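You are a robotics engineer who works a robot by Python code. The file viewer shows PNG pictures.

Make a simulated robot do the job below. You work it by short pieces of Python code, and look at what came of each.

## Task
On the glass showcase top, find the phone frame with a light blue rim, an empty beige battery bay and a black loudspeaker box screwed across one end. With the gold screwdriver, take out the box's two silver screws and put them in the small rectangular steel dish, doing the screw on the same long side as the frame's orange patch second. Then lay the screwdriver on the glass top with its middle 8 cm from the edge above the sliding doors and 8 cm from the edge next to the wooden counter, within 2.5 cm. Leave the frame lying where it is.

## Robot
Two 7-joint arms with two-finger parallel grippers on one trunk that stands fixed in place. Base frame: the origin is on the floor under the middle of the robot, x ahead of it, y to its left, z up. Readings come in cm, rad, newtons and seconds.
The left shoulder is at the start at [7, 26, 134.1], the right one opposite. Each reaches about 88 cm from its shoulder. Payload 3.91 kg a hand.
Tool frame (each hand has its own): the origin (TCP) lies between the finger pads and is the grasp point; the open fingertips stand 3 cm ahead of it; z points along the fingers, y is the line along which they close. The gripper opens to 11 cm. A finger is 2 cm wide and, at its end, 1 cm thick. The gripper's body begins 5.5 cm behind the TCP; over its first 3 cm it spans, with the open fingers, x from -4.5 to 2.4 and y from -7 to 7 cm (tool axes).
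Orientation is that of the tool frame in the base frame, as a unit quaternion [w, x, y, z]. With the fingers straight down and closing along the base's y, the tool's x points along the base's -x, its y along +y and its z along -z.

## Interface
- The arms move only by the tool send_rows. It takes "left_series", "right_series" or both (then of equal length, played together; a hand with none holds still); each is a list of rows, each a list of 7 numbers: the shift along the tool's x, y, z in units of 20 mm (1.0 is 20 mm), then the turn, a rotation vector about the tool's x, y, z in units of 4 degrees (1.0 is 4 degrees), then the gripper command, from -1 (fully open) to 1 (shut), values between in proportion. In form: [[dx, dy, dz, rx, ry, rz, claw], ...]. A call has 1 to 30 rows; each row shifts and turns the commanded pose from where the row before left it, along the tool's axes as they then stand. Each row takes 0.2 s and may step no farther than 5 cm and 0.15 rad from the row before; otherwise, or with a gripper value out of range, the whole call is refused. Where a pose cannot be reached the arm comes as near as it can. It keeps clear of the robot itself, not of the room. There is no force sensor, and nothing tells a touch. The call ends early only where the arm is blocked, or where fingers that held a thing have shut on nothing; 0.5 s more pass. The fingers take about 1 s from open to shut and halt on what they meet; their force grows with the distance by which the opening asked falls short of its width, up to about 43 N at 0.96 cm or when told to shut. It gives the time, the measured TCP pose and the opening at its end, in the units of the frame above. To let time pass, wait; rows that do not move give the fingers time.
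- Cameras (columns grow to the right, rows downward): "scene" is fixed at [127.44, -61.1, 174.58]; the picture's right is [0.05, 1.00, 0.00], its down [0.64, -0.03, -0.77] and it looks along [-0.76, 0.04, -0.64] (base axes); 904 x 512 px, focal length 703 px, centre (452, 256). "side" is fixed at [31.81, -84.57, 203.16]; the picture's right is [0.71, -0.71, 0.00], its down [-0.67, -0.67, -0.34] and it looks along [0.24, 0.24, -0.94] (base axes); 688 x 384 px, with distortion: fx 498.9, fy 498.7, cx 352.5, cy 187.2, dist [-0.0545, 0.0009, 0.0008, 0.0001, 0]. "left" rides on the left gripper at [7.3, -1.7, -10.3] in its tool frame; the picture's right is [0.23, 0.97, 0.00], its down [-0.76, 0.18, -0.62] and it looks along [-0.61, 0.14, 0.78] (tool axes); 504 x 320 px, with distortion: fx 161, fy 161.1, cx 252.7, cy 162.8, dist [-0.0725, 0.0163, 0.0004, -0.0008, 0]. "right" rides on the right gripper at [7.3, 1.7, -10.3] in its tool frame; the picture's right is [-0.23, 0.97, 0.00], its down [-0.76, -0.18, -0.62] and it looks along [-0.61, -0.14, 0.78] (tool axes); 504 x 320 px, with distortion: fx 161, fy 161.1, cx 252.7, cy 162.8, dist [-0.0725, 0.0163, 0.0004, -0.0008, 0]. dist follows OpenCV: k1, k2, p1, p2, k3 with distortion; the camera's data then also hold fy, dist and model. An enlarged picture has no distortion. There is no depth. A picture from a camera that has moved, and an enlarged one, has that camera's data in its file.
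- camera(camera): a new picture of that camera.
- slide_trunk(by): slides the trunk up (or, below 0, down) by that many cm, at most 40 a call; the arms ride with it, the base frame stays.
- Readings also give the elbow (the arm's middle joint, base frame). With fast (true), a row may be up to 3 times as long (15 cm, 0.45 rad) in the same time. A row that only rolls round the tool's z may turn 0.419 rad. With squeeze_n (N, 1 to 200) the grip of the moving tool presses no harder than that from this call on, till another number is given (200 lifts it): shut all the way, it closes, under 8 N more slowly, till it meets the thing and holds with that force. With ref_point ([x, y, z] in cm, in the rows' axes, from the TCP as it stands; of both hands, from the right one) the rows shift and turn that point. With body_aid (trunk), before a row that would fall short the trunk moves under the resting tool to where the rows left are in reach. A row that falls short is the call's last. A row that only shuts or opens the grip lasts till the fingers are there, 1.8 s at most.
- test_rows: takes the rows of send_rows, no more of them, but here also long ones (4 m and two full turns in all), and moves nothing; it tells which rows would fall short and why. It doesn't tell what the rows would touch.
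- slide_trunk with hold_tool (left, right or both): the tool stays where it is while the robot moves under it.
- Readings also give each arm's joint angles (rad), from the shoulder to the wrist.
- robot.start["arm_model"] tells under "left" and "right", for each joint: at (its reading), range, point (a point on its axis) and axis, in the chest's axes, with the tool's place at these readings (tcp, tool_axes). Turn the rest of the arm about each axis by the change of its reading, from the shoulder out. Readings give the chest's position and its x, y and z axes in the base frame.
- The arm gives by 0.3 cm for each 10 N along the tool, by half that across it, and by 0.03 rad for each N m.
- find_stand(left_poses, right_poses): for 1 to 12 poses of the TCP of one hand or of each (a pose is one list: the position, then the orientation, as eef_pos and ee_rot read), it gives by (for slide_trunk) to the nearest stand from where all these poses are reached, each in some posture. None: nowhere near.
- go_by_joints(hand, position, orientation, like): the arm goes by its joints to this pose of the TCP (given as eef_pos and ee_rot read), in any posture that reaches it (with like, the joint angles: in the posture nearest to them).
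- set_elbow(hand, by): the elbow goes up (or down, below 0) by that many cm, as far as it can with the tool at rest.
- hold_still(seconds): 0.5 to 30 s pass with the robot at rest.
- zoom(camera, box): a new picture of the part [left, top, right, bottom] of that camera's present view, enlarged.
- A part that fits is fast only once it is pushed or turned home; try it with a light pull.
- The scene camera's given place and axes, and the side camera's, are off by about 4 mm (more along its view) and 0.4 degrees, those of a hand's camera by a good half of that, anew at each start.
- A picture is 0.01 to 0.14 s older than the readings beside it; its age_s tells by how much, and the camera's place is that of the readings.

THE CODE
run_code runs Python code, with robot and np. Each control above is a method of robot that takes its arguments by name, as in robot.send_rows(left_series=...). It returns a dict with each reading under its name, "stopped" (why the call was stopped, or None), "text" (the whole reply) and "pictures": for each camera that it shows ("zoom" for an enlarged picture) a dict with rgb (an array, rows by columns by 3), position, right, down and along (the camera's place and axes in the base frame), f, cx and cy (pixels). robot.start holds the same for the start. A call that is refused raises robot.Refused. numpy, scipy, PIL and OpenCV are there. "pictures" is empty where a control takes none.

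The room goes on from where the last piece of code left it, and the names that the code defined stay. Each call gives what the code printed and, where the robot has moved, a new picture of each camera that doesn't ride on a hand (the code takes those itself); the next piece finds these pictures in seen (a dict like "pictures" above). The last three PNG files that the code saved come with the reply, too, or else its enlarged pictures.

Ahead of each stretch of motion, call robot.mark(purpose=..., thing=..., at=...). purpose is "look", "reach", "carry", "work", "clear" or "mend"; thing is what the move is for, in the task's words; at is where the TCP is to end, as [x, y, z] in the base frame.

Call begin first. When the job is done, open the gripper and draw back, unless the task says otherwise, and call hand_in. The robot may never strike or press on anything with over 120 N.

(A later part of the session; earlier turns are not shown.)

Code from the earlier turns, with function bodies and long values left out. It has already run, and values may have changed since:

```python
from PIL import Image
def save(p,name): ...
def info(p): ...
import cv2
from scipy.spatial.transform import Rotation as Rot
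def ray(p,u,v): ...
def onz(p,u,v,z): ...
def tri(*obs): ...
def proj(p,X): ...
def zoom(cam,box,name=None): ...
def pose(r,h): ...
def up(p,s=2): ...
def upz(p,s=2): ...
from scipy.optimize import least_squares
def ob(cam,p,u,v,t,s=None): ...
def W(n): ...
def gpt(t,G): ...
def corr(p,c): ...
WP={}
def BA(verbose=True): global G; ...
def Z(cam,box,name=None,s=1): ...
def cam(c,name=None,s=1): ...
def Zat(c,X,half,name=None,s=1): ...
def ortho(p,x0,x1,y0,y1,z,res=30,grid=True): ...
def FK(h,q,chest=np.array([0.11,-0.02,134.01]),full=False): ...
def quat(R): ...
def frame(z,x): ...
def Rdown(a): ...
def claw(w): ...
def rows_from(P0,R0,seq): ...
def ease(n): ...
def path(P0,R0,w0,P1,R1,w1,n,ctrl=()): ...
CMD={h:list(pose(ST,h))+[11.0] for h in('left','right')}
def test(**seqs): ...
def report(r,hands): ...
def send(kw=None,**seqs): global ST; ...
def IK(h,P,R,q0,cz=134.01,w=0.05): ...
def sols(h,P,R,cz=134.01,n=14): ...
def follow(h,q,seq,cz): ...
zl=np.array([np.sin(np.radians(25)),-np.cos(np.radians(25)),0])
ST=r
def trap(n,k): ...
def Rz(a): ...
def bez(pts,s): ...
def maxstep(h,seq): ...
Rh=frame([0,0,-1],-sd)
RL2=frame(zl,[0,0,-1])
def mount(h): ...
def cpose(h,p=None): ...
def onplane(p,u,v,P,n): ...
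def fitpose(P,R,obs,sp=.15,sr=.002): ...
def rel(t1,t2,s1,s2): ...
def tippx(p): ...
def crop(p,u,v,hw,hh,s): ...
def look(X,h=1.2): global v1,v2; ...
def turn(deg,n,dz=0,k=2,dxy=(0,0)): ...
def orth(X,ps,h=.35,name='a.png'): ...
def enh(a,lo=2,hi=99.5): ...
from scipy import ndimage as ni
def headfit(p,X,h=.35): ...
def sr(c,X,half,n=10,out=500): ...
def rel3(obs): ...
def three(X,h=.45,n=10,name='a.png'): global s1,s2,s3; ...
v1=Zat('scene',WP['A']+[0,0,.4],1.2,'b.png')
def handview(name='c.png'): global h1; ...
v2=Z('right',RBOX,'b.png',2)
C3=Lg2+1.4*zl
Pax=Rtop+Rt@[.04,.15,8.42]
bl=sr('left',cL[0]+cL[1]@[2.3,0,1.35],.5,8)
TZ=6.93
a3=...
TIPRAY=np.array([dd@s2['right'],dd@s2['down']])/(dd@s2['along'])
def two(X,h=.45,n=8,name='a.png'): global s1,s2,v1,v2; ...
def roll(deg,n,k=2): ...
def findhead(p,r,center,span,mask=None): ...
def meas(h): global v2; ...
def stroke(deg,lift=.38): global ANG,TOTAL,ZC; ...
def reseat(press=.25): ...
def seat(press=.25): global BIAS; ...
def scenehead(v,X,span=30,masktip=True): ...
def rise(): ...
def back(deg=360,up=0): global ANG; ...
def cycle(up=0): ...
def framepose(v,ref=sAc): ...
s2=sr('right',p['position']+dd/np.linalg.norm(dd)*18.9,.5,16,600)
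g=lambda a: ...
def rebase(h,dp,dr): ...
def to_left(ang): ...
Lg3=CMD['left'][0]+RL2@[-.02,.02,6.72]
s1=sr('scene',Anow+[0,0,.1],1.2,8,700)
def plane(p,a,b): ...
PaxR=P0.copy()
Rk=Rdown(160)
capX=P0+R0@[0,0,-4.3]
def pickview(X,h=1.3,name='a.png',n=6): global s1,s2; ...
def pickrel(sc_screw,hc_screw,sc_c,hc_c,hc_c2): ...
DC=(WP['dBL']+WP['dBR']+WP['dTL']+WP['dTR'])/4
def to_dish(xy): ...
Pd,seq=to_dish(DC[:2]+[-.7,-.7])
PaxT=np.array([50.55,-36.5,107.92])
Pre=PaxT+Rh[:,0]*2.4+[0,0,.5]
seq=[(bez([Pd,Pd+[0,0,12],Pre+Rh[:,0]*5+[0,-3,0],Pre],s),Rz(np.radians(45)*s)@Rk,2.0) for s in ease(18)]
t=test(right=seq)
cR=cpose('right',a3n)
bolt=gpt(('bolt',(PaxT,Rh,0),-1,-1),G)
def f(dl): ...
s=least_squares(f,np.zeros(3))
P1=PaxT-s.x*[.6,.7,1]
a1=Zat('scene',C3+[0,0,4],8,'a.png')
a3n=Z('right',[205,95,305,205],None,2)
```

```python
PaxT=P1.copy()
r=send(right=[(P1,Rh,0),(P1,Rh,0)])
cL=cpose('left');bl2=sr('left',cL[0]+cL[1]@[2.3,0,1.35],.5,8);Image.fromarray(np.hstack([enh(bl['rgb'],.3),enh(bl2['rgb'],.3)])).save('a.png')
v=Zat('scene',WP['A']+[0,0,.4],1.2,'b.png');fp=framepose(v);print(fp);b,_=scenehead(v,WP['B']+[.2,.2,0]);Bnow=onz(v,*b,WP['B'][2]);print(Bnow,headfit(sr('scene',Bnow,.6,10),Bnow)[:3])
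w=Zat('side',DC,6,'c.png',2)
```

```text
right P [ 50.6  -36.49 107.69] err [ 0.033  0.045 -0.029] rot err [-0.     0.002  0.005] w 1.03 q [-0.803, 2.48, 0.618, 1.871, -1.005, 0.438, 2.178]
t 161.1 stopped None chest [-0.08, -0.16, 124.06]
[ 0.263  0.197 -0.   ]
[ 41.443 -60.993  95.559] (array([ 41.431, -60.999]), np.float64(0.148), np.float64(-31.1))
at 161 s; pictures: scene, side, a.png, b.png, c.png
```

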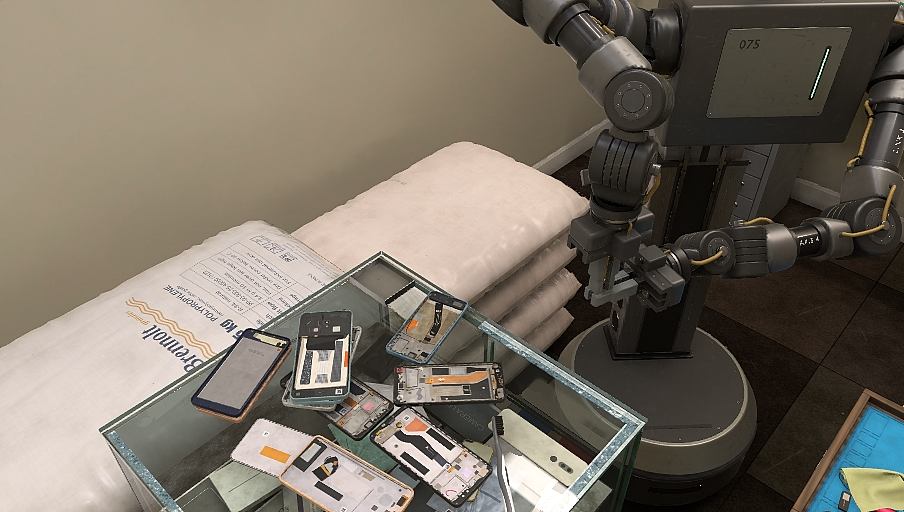

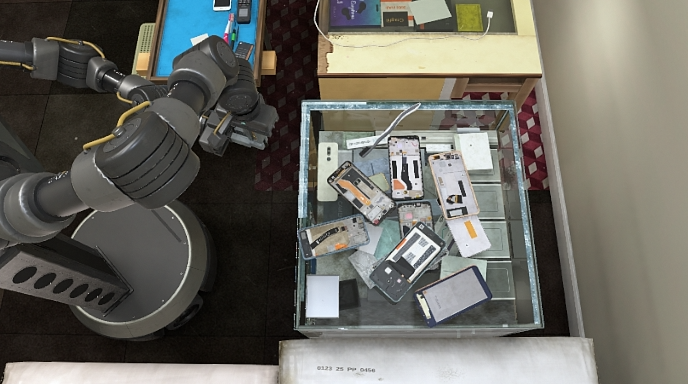

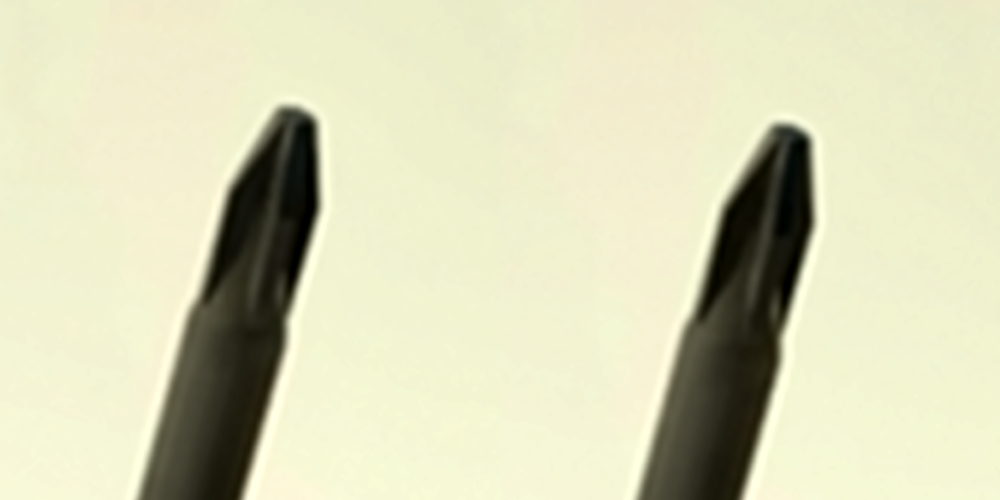

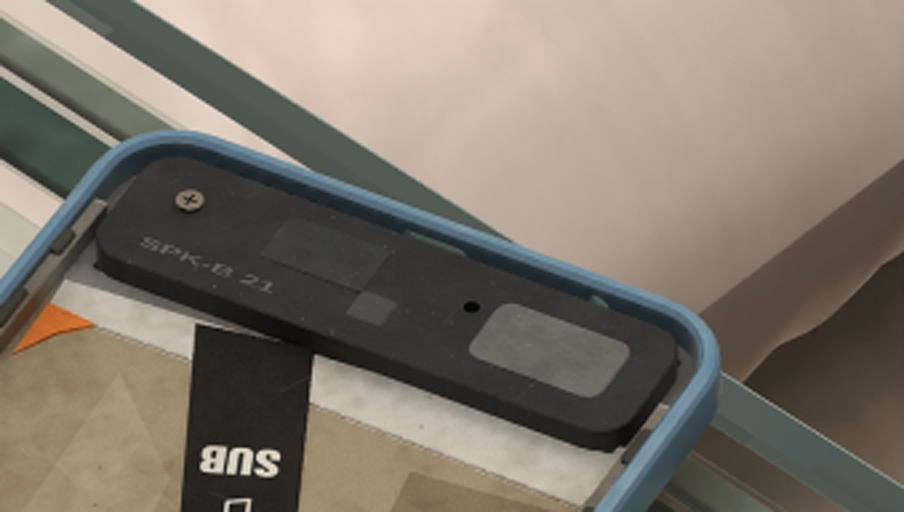

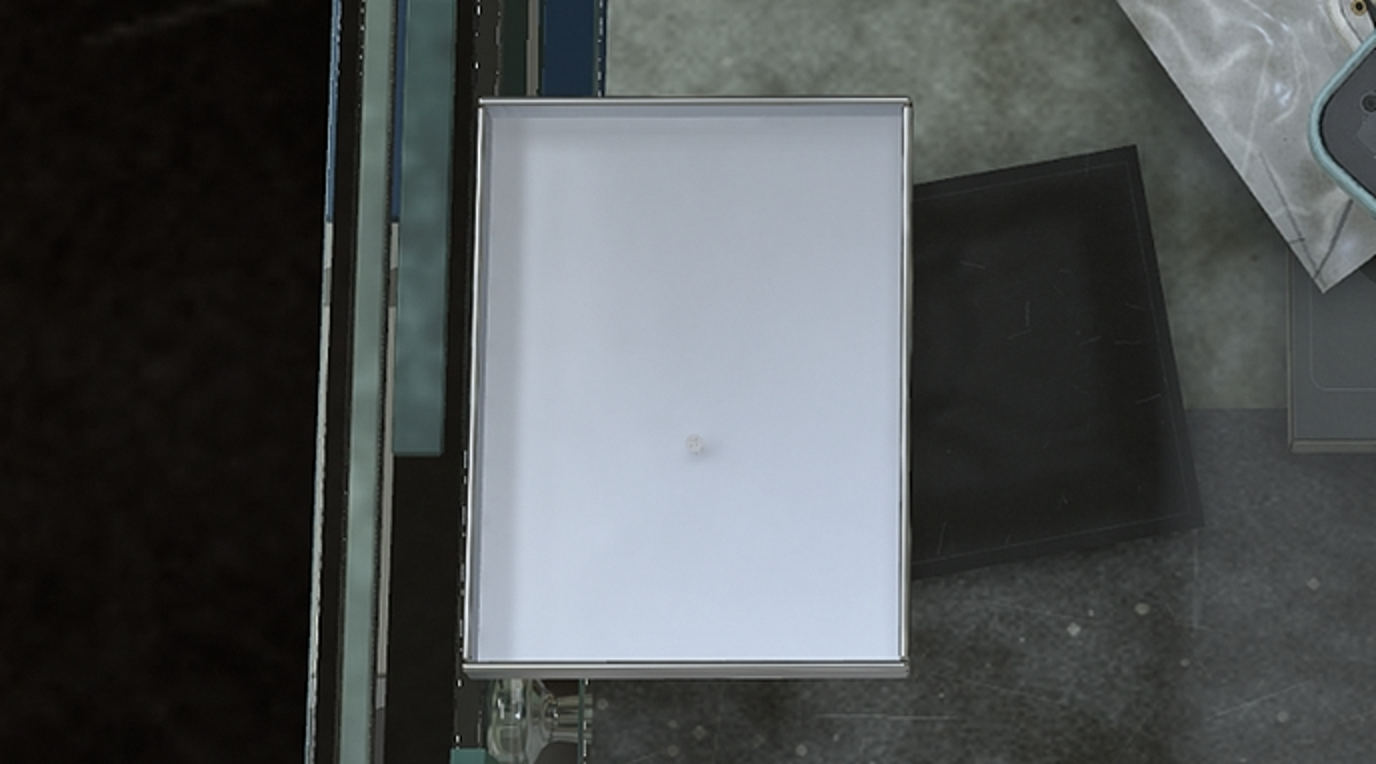

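```python
Lback=Lg3-5.5*zl-[0,0,.1]
robot.mark(purpose='clear',thing='gold screwdriver',at=Lback.tolist())
r=send(left=[(Lg3,RL2,2.6)]+path(Lg3,RL2,2.6,Lback,RL2,2.6,5))
ANG=160;RA=Rdown(ANG);PB=Bnow+[0,0,TZ+0.5]
robot.mark(purpose='carry',thing='gold screwdriver',at=PB.tolist())
seq=path(*CMD['right'],PB,RA,0,13,ctrl=[PB+[0,0,5]])
t=test(right=seq);print(t,r['right_grip_width'])
if 'every row' in t and r['right_grip_width']>.7:
    r=send(right=seq);print([l for l in r['text'].split('\n') if 'allow' in l])
    three(Bnow+[0,0,.2],h=.55)
```

```text
left P [ 47.68 -30.47 103.52] err [-0.047 -0.155 -0.   ] rot err [ 0.     0.003 -0.002] w 2.64 q [0.806, -0.159, -1.365, 1.489, 0.122, -0.379, 0.716]
t 163.1 stopped None chest [0.06, -0.08, 124.01]
every row is in reach 1.02
right P [ 41.53 -61.19 102.95] err [ 0.087 -0.197 -0.039] rot err [-0.002  0.002  0.001] w 1.02 q [-0.571, 1.995, 0.276, 1.651, -1.208, 0.328, 2.238]
t 166.1 stopped None chest [0.07, -0.11, 124.03]
["right joints allow a turn about the tool's z of: [0.698, -5.585]"]
at 166 s; pictures: scene, side, a.png
```

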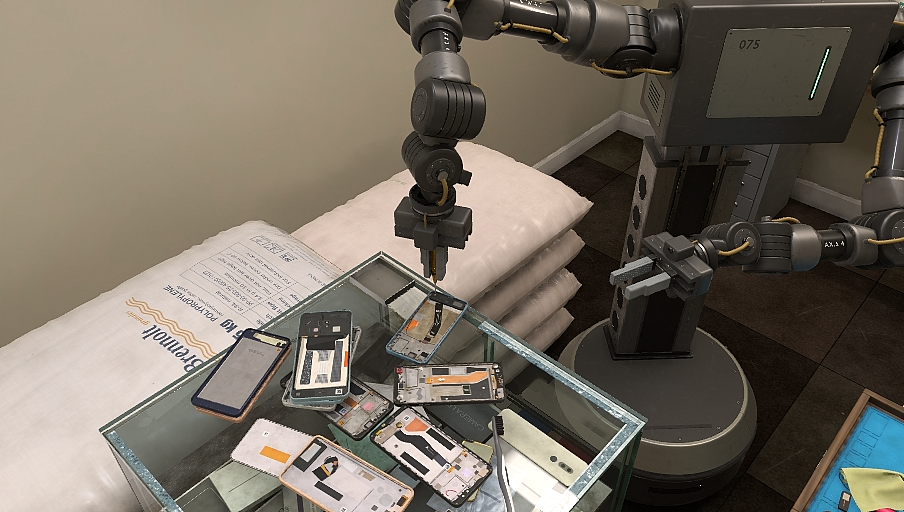

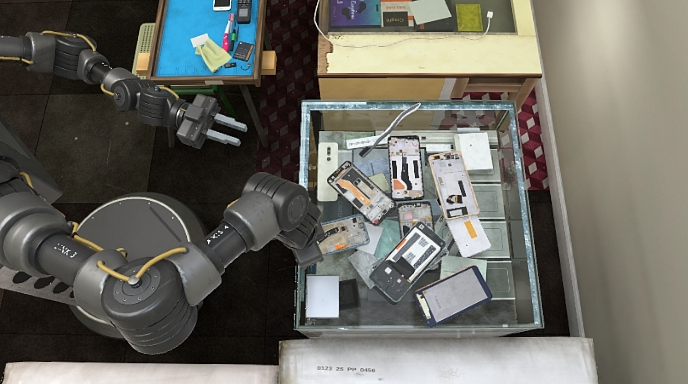

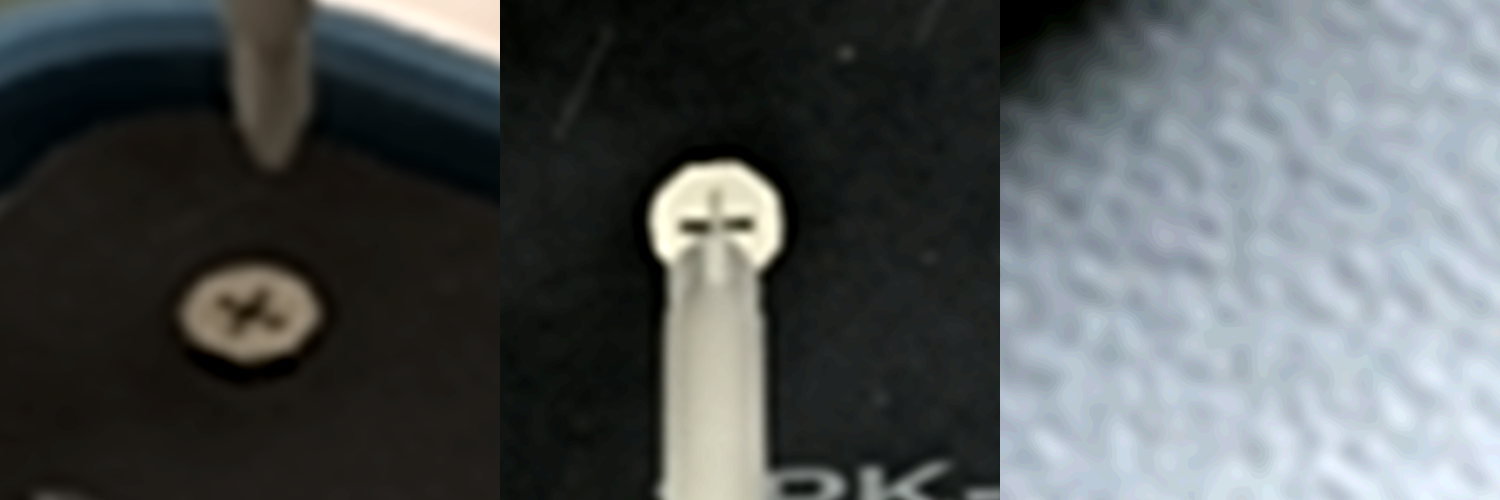

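```python
d=rel3([(s1,(272,170),(251,311)),(s2,(215,240),(217,225))])
c=cpose('right');tt=c[1].T@(onplane(s2,215,240,c[0]+TZ*c[1][:,2],c[1][:,2])-c[0]);print('tip in tool',tt)
o,dd=ray(s2,215,240);print(TIPRAY);TIPRAY=np.array([dd@s2['right'],dd@s2['down']])/(dd@s2['along']);print(TIPRAY)
OFF=np.array([tt[0],tt[1]*.5,0]);ZC=CMD['right'][0][2]-d[2];BIAS=np.array([.02,0,0]);LOG=[]
robot.mark(purpose='work',thing='second silver screw, on the side of the orange patch',at=[*CMD['right'][0][:2],ZC-.28])
e=seat(.28)
if e>.095:e=reseat(.28)
TOTAL=0
if e<.1:
    r=send(right=turn(50,8));ANG+=50;TOTAL=50
two(Bnow);Image.fromarray(np.hstack(LOG)).save('b.png')
```

```text
tip-screw [-0.093  0.053  0.335] [0.036 0.036] [0.036 0.036]
tip in tool [0.097 0.048 6.93 ]
[ 0.005 -0.275]
[ 0.004 -0.277]
hover [-0.088  0.049  0.335] 85
right P [ 41.55 -61.11 102.56] err [ 0.055 -0.076  0.186] rot err [-0.002  0.     0.001] w 1.02 q [-0.586, 1.995, 0.278, 1.644, -1.197, 0.325, 2.236]
t 167.1 stopped None chest [0.03, -0.07, 124.04]
seated [-0.039 -0.028 -0.04 ] 76 [11.181  8.216]
right P [ 41.57 -60.95 102.57] err [0.062 0.    0.196] rot err [-0.001  0.002  0.002] w 1.02 q [-0.552, 2.051, 0.161, 1.663, -1.094, 0.363, 1.4]
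t 169.1 stopped None chest [0.01, -0.05, 124.04]
at 169 s; pictures: scene, side, a.png, b.png
```

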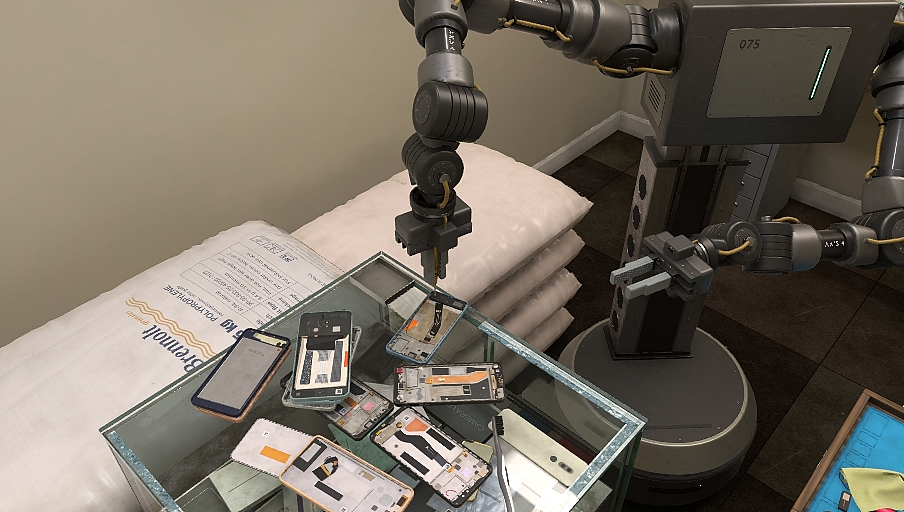

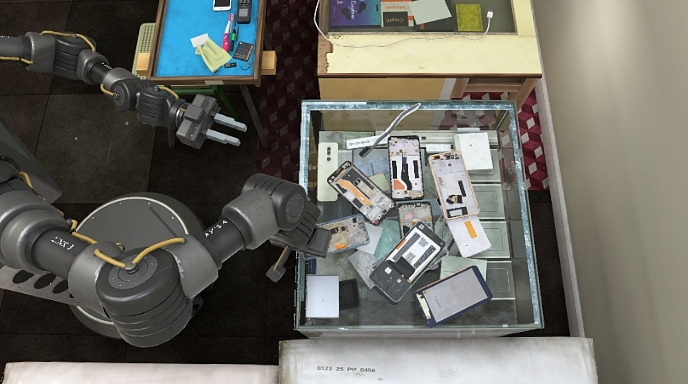

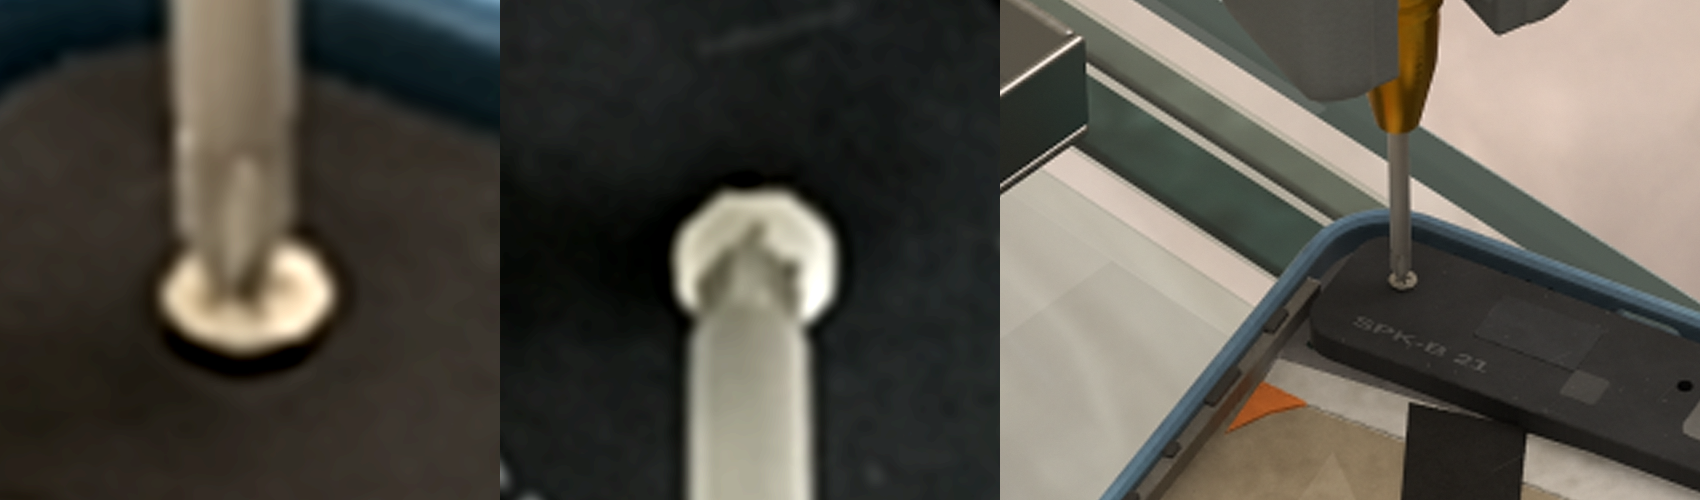

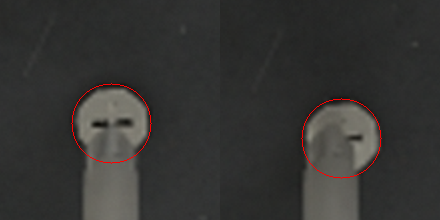

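```python
P0,R0,_=CMD['right'];PE=(P0+R0@OFF)[:2]+[-.05,-.04]
def stroke(deg,lift=.45):
    global ANG,TOTAL,ZC
    P0,R0,_=CMD['right'];T0=P0+R0@OFF;n=int(np.ceil(deg/18))+2;rs=.03*deg/360;D=np.array([*(PE-T0[:2]),rs])
    seq=[(T0+D*s-Rz(np.radians(deg*s))@R0@OFF,Rz(np.radians(deg*s))@R0,0) for s in trap(n,2)];P1,R1,_=seq[-1];top=ZC+rs+lift
    seq+=[(P1+[0,0,(top-P1[2])*k],R1,0) for k in(.3,.7,1)]
    t=test(right=seq);assert 'every row' in t,t
    r=send(right=seq);assert r['stopped'] is None
    ANG+=deg;TOTAL+=deg;ZC+=rs
    d,sc,px=meas(lift);print('lifted',d,round(sc),'ANG',ANG,'total',TOTAL,[l for l in r['text'].split('\n') if 'right joints allow' in l])
def riseB():
    global Bcur
    v=Zat('scene',WP['A']+[0,0,.4],1.2);fp=framepose(v);Bcur=WP['A']+Rz(fp[2])@(WP['B']-WP['A'])+[*fp[:2],0]
    b,sb=scenehead(v,Bcur+[0,0,.07],20);print('frame',fp,round(sb));return -(onz(v,*b,WP['B'][2])-Bcur)[0]*.93
LOG=[];stroke(268);last=riseB();print('rise',last);print(test(right=roll(-360,18,1)))
two(Bnow+[0,0,.05]);Image.fromarray(np.hstack(LOG)).save('b.png')
```

```text
right P [ 41.36 -61.37 103.27] err [-0.026 -0.254  0.144] rot err [ 0.002 -0.001  0.007] w 1.02 q [-0.581, 2.45, -0.428, 1.737, -0.302, 0.541, -2.985]
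t 173.5 stopped None chest [-0.05, 0.04, 124.15]
lifted [ 0.002 -0.104  0.45 ] 80 ANG 478 total 318 ["right joints allow a turn about the tool's z of: [6.283, 0.0]"]
frame [ 0.25   0.131 -0.001] 59
rise 0.018600072000977266
every row is in reach
at 173 s; pictures: scene, side, a.png, b.png
```

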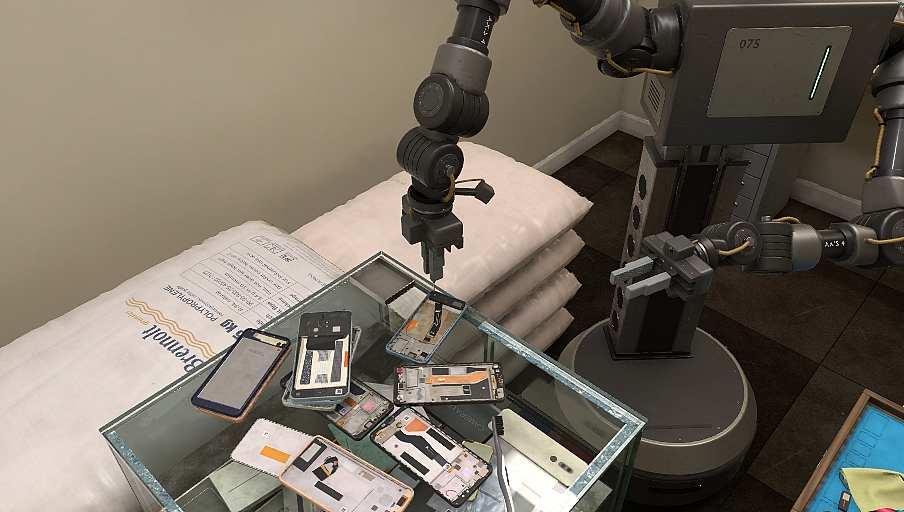

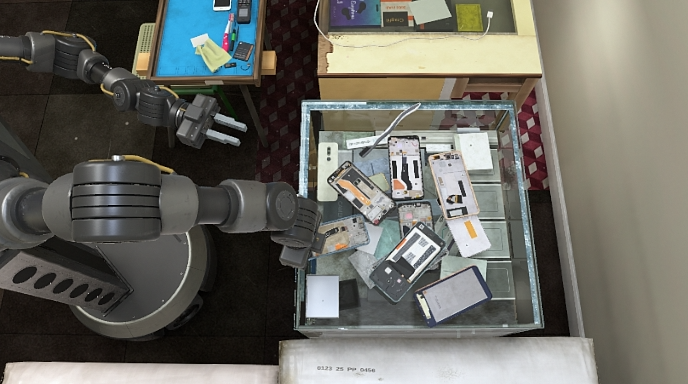

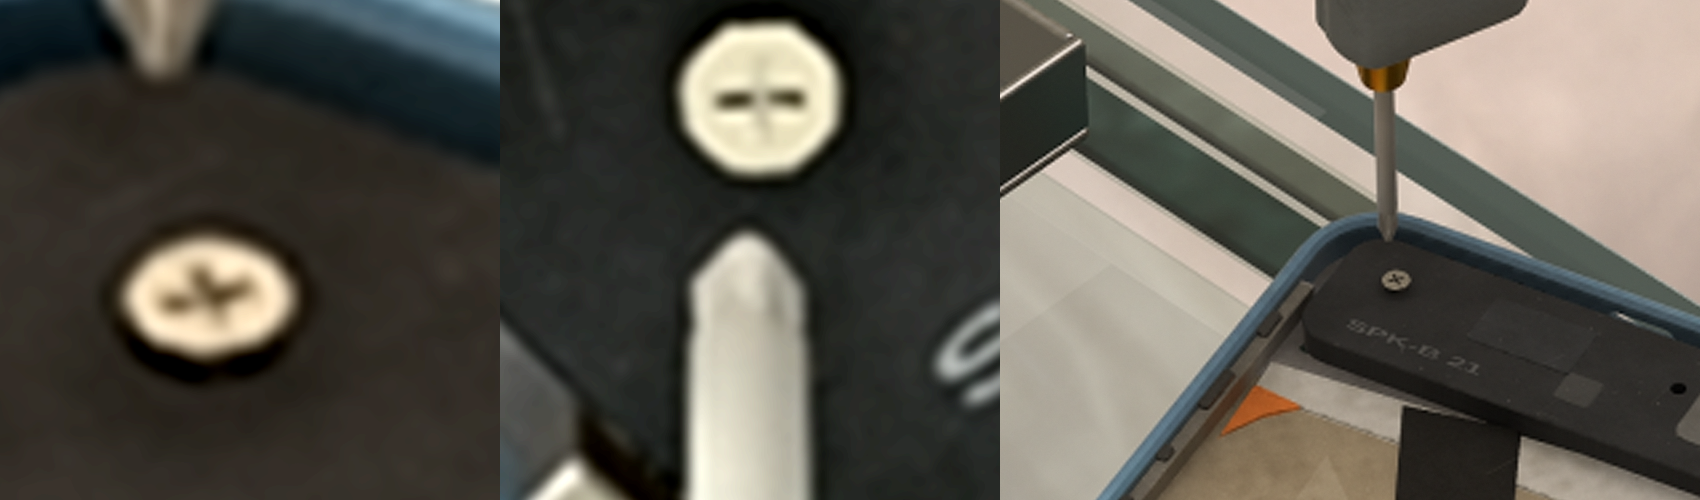

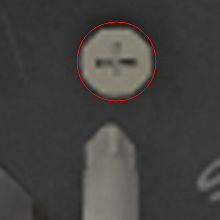

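```python
def nosepx(v):
    hsv=cv2.cvtColor(v['rgb'],cv2.COLOR_RGB2HSV);m=(hsv[...,1]>170)&(hsv[...,0]>10)&(hsv[...,0]<35)&(hsv[...,2]>50);m[:,:380]=0;m[:,520:]=0;m[200:]=0
    m=ni.binary_opening(m,iterations=2);ys,xs=np.where(m);vb=ys.max();k=(ys>vb-12)&(ys<vb-4);return np.array([xs[k].mean(),vb])
TOFF=proj(v1,onz(s1,160,74,96.1))-nosepx(v1);print(TOFF)
def stereo():
    global v1
    v1=Zat('scene',Bnow+[0,0,.45],1.2);t1=nosepx(v1)+TOFF;b,sb=scenehead(v1,Bcur+[0,0,last],20)
    _,sc,px=meas(.45);t2=np.array(tippx(v2));assert sb>25 and sc>25
    return rel3([(v1,t1,b),(v2,t2,t2+px)])
print(stereo(),rel3([(s1,(160,74),(208,296)),(s2,(247,243),(261,99))]))
def seat(press=.25):
    global BIAS,ZC
    P0,R0,_=CMD['right'];d=stereo();assert np.linalg.norm(d[:2])<.35 and .15<d[2]<.75
    Pc=P0-(d+BIAS)*[.75,.85,1];ZC=Pc[2]
    r=send(right=[(Pc+[0,0,d[2]*.55],R0,0),(Pc+[0,0,.06],R0,0),(Pc-[0,0,.1],R0,0),(Pc-[0,0,press],R0,0)])
    d,sc,px=meas(-.04);print('seated',d,round(sc));BIAS=BIAS+d*[.4,.4,0]
    return np.linalg.norm(d[:2]) if sc>20 and r['stopped'] is None else 9
def cycle(deg=360):
    back();e=seat()
    if e>.095:e=reseat()
    assert e<.1
    stroke(deg,lift=.4)
BIAS=np.zeros(3);LOG=[]
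for i in range(3):
    cycle();rr=riseB();print('rise',rr)
    ok=.015<rr-last<.05;last=rr
    if not ok:break
two(Bcur+[0,0,.1]);Image.fromarray(np.hstack(LOG[-8:])).save('b.png')
```

```text
[  4.664 149.074]
tip-screw [-0.011 -0.078  0.544] [0.025 0.025] [0.035 0.035]
tip-screw [-0.014 -0.07   0.529] [0.022 0.022] [0.03 0.03]
[-0.011 -0.078  0.544] [-0.014 -0.07   0.529]
right P [ 41.46 -61.28 103.11] err [ 0.074 -0.164 -0.016] rot err [ 0.001  0.002 -0.   ] w 1.02 q [-0.588, 1.97, 0.335, 1.639, -1.258, 0.309, 2.951]
t 177.6 stopped None chest [0.1, -0.1, 123.92]
tip-screw [-0.089  0.008  0.473] [0.014 0.014] [0.015 0.015]
right P [ 41.57 -61.19 102.56] err [ 0.117 -0.067  0.157] rot err [-0.002  0.001  0.004] w 1.02 q [-0.607, 1.972, 0.337, 1.634, -1.243, 0.307, 2.95]
t 178.5 stopped None chest [0.08, -0.09, 123.93]
seated [ 0.043 -0.018 -0.04 ] 78
right P [ 41.53 -61.19 102.93] err [ 0.144 -0.074 -0.153] rot err [ 0.001 -0.003  0.003] w 1.02 q [-0.579, 2.447, -0.426, 1.74, -0.305, 0.538, -2.983]
t 183.9 stopped None chest [0.09, -0.09, 123.9]
lifted [-0.068 -0.044  0.4  ] 80 ANG 478 total 678 ["right joints allow a turn about the tool's z of: [6.283, 0.0]"]
frame [ 0.28   0.202 -0.008] 61
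rise 0.03880045284878854
right P [ 41.61 -61.21 103.12] err [ 0.224 -0.094  0.037] rot err [ 0.001  0.002 -0.   ] w 1.02 q [-0.599, 1.972, 0.339, 1.632, -1.257, 0.311, 2.95]
t 187.9 stopped None chest [0.11, -0.1, 123.9]
tip-screw [ 0.014 -0.161  0.305] [0.027 0.027] [0.024 0.024]
right P [ 41.46 -61.1  102.74] err [ 0.097 -0.127  0.212] rot err [-0.001  0.003  0.003] w 1.02 q [-0.604, 1.969, 0.34, 1.642, -1.248, 0.304, 2.958]
t 189.2 stopped None chest [0.07, -0.09, 123.91]
seated [-0.088  0.005 -0.04 ] 77
right P [ 41.51 -61.16 103.14] err [ 0.124 -0.044 -0.068] rot err [ 0.001 -0.003  0.003] w 1.02 q [-0.565, 2.429, -0.398, 1.738, -0.354, 0.536, -2.998]
t 194.6 stopped None chest [-0.04, -0.04, 123.91]
lifted [-0.     0.043  0.4  ] 82 ANG 478 total 1038 ["right joints allow a turn about the tool's z of: [6.283, 0.0]"]
frame [0.246 0.128 0.004] 58
rise 0.08539703146333352
right P [ 41.54 -61.16 103.18] err [ 0.154 -0.044 -0.028] rot err [-0.003 -0.001 -0.003] w 1.02 q [-0.599, 1.967, 0.356, 1.635, -1.271, 0.304, 2.951]
t 198.6 stopped None chest [-0.01, 0.05, 124.11]
tip-screw [0.001 0.018 0.444] [0.01 0.01] [0.008 0.008]
right P [ 41.52 -61.09 102.63] err [0.121 0.036 0.117] rot err [-0.004  0.    -0.   ] w 1.02 q [-0.614, 1.965, 0.356, 1.637, -1.257, 0.295, 2.953]
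t 199.7 stopped None chest [-0.09, -0.04, 124.03]
seated [ 0.     0.007 -0.04 ] 83
right P [ 41.41 -61.23 103.06] err [ 0.024 -0.114 -0.133] rot err [ 0.001  0.002 -0.   ] w 1.02 q [-0.588, 2.459, -0.438, 1.74, -0.283, 0.541, -2.969]
t 205.0 stopped None chest [-0.05, -0.07, 124.07]
lifted [-0.067 -0.038  0.4  ] 78 ANG 478 total 1398 ["right joints allow a turn about the tool's z of: [6.283, 0.0]"]
frame [0.278 0.186 0.004] 61
rise 0.12859557991575776
at 205 s; pictures: scene, side, a.png, b.png
```

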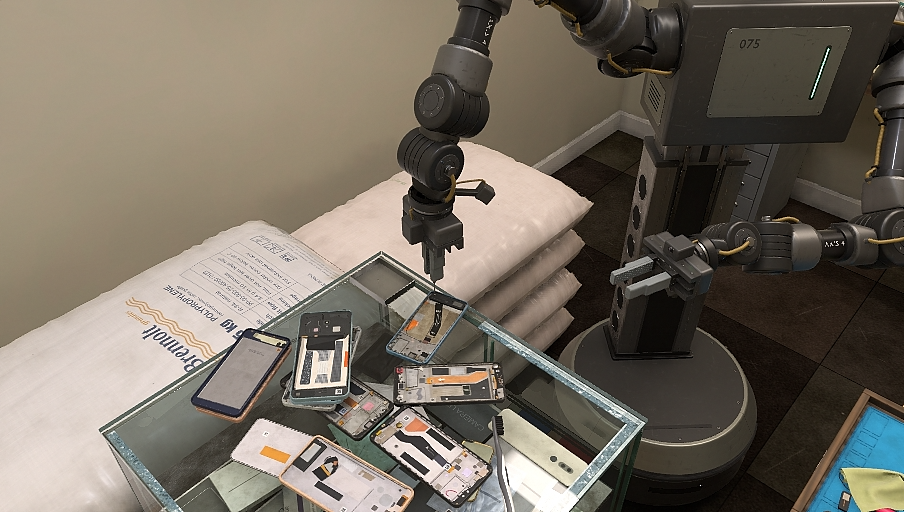

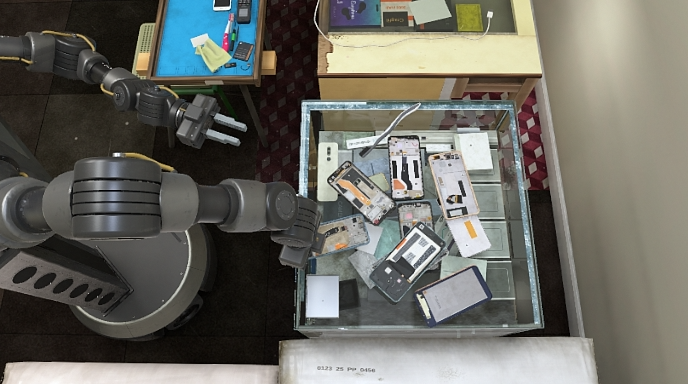

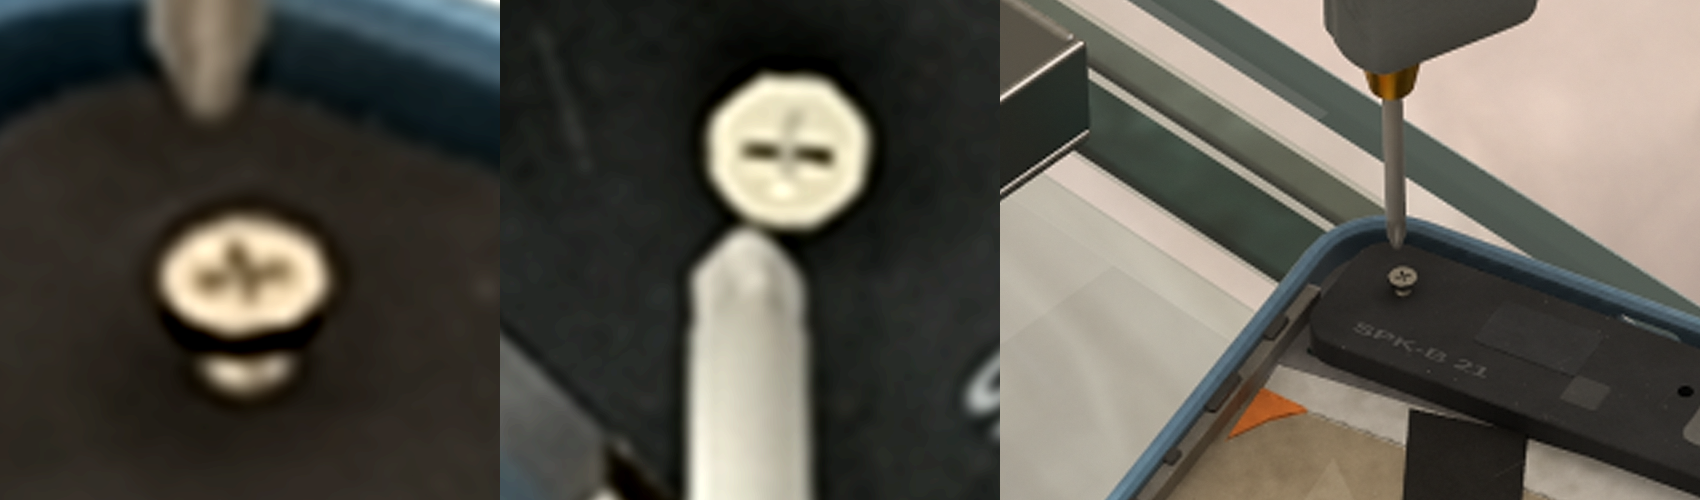

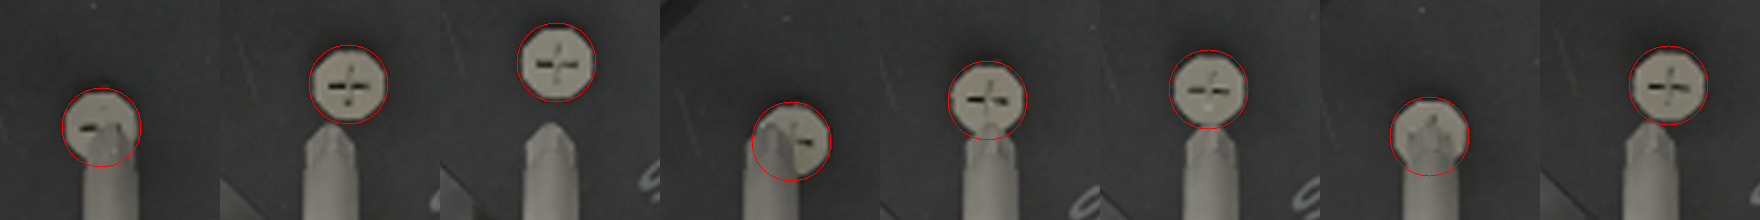

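```python
LOG=[]
cycle();rr=riseB();print('rise',rr);ok=.012<rr-last<.05;last=rr
two(Bcur+[0,0,.1],name='c.png')
if ok:
    cycle();last=riseB();print('rise',last)
    two(Bcur+[0,0,.1])
Image.fromarray(np.hstack(LOG[-8:])).save('b.png')
```

```text
right P [ 41.48 -61.16 103.1 ] err [ 0.094 -0.044 -0.093] rot err [ 0.     0.    -0.003] w 1.02 q [-0.6, 1.967, 0.349, 1.635, -1.265, 0.305, 2.953]
t 209.2 stopped None chest [0.07, -0.07, 124.11]
tip-screw [-0.016 -0.071  0.32 ] [0.035 0.035] [0.036 0.036]
right P [ 41.38 -61.12 102.9 ] err [-0.032 -0.066  0.277] rot err [ 0.  0. -0.] w 1.02 q [-0.611, 1.967, 0.351, 1.639, -1.255, 0.3, 2.957]
t 210.1 stopped None chest [0.04, -0.05, 124.12]
seated [ 0.005  0.054 -0.04 ] 78
right P [ 41.51 -61.18 103.29] err [ 0.124 -0.064 -0.013] rot err [ 0.001  0.002 -0.   ] w 1.02 q [-0.578, 2.449, -0.419, 1.737, -0.316, 0.545, -2.985]
t 215.5 stopped None chest [0.05, -0.08, 124.06]
lifted [ 0.023 -0.082  0.4  ] 74 ANG 478 total 1758 ["right joints allow a turn about the tool's z of: [6.283, 0.0]"]
frame [0.278 0.17  0.005] 62
rise 0.15859681172759005
right P [ 41.53 -61.09 103.19] err [ 0.144  0.026 -0.113] rot err [-0.002  0.001 -0.002] w 1.02 q [-0.602, 1.965, 0.358, 1.637, -1.269, 0.302, 2.953]
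t 219.6 stopped None chest [0.06, -0.06, 124.13]
tip-screw [0.002 0.05  0.348] [0.007 0.007] [0.002 0.002]
right P [ 41.57 -61.19 102.84] err [ 0.174 -0.016  0.135] rot err [-0.001 -0.002 -0.002] w 1.02 q [-0.609, 1.962, 0.356, 1.637, -1.26, 0.297, 2.95]
t 220.7 stopped None chest [0.06, -0.04, 124.14]
seated [ 0.023 -0.066 -0.04 ] 85
right P [ 41.55 -61.19 103.24] err [ 0.164 -0.074 -0.145] rot err [ 0.001 -0.003 -0.002] w 1.02 q [-0.569, 2.435, -0.398, 1.737, -0.351, 0.539, -2.995]
t 226.2 stopped None chest [0.07, -0.08, 124.07]
lifted [ 0.123 -0.132  0.4  ] 73 ANG 478 total 2118 ["right joints allow a turn about the tool's z of: [6.283, 0.0]"]
frame [0.25  0.209 0.002] 61
rise 0.17140454560874036
at 226 s; pictures: scene, side, c.png, a.png, b.png
```

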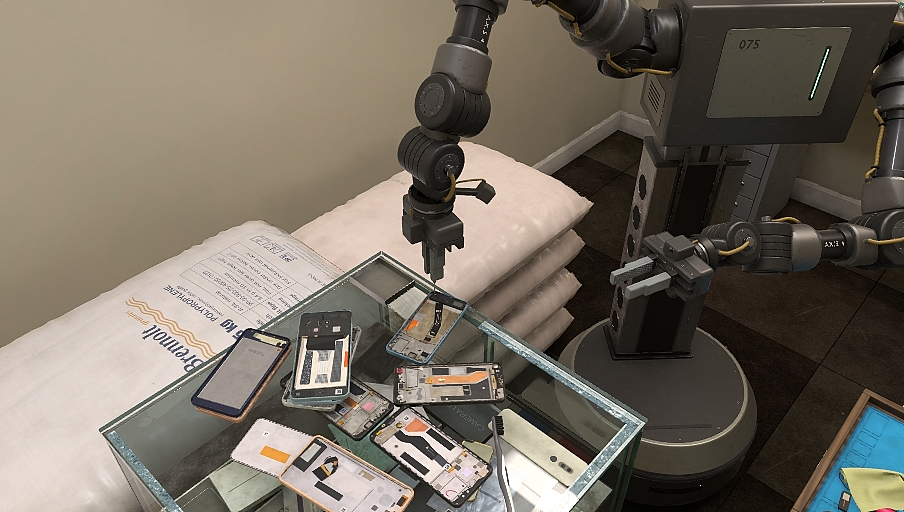

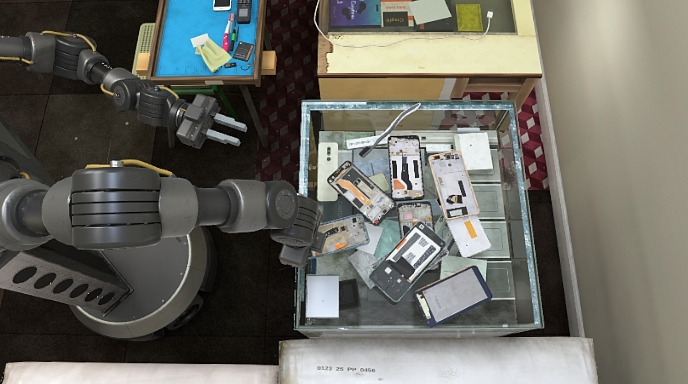

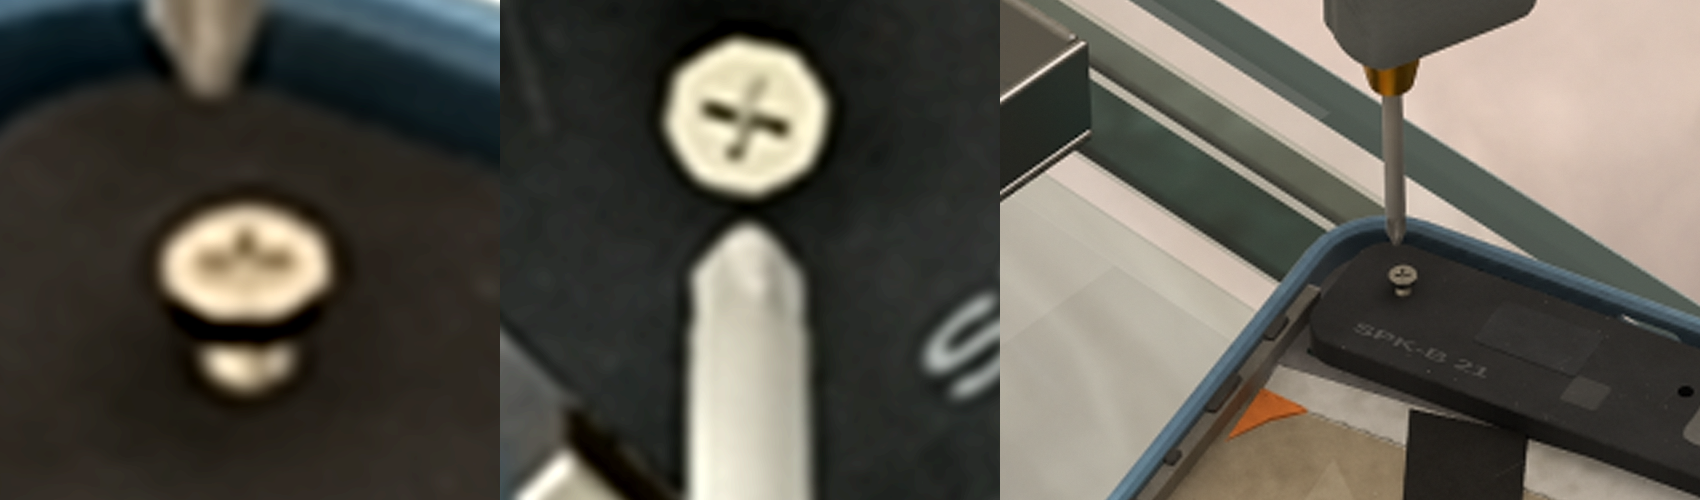

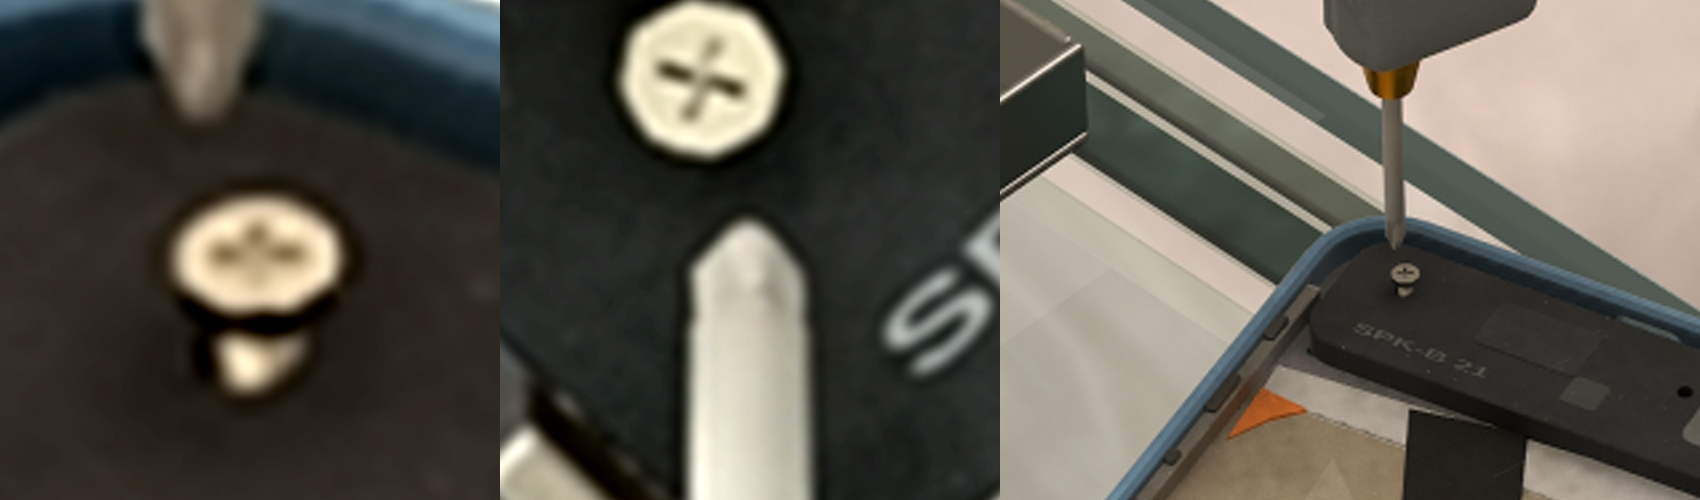

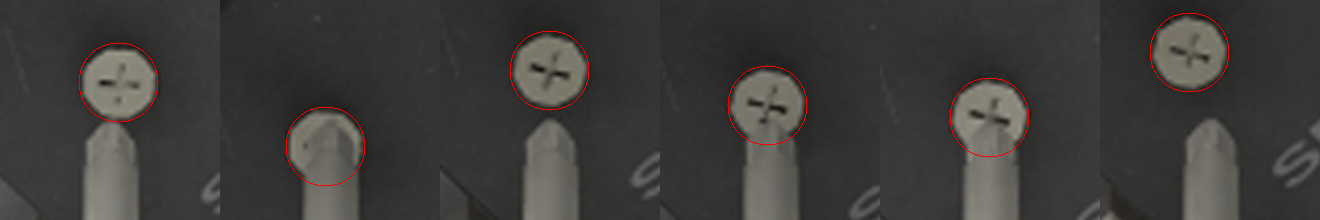

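```python
print('Pax',Pax,'PaxT',PaxT,'PaxR',PaxR,'Lg3',Lg3,'C3',C3)
Pm,Rm=pose(ST,'right');print(Pm-CMD['right'][0],Rot.from_matrix(Rm@CMD['right'][1].T).as_rotvec())
c=cpose('right');print(c[0]-CMD['right'][0],Rot.from_matrix(c[1]@CMD['right'][1].T).as_rotvec())
print(ST['text'])
```

```text
Pax [ 50.618 -36.677 107.981] PaxT [ 50.567 -36.535 107.719] PaxR [ 50.568 -36.457 107.941] Lg3 [ 50.051 -35.3   103.62 ] C3 [ 50.743 -36.831 103.9  ]
[ 0.164 -0.074 -0.145] [ 0.001 -0.003 -0.002]
[ 0.204  0.073 -0.141] [-0.    -0.002  0.   ]
time: 226.2
left_eef_pos: [47.63, -30.43, 103.52]
left_ee_rot: [0.595, 0.381, 0.596, -0.382]
left_grip_width: 2.64
left_joint angles: [0.806, -0.159, -1.365, 1.489, 0.122, -0.379, 0.716]
left_elbow: [34.03, 16.95, 98.99]
right_eef_pos: [41.55, -61.19, 103.24]
right_ee_rot: [0.001, 0.516, 0.857, 0.001]
right_grip_width: 1.02
right_joint angles: [-0.569, 2.435, -0.398, 1.737, -0.351, 0.539, -2.995]
right_elbow: [24.85, -51.41, 146.11]
right joints allow a turn about the tool's z of: [6.283, 0.0]
trunk travel left (down, up): [-75.0, 19.0]
chest position: [0.07, -0.08, 124.07]
chest axes: [[1.0, 0.0, -0.0002], [0.0, 1.0, 0.0004], [0.0002, -0.0004, 1.0]]
at 226 s; pictures: none, as the robot has not moved
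```

```python
rebase('right',np.array([.16,-.03,-.12]),np.zeros(3))
seq=to_left(ANG);print(len(seq),maxstep('right',seq));t=test(right=seq);print(t)
assert 'every row' in t
robot.mark(purpose='carry',thing='gold screwdriver',at=[float(x) for x in Pax])
send({'fast':True},right=seq);ANG=205
a1=Zat('scene',C3+[0,0,4],8,'a.png');a2=Zat('side',C3+[0,0,2],8,'b.png');a3=Zat('left',C3+[0,0,-.5],4,'c.png',2)
```

```text
22 (np.float64(2.5143442706288255), np.float64(0.2802793527982859))
every row is in reach
right P [ 50.53 -36.82 108.01] err [-0.088 -0.143  0.029] rot err [0.    0.    0.003] w 1.02 q [-0.826, 2.45, 0.684, 1.864, -1.073, 0.428, 2.159]
t 231.1 stopped None chest [0.01, 0.0, 124.05]
at 231 s; pictures: scene, side, a.png, b.png, c.png
```

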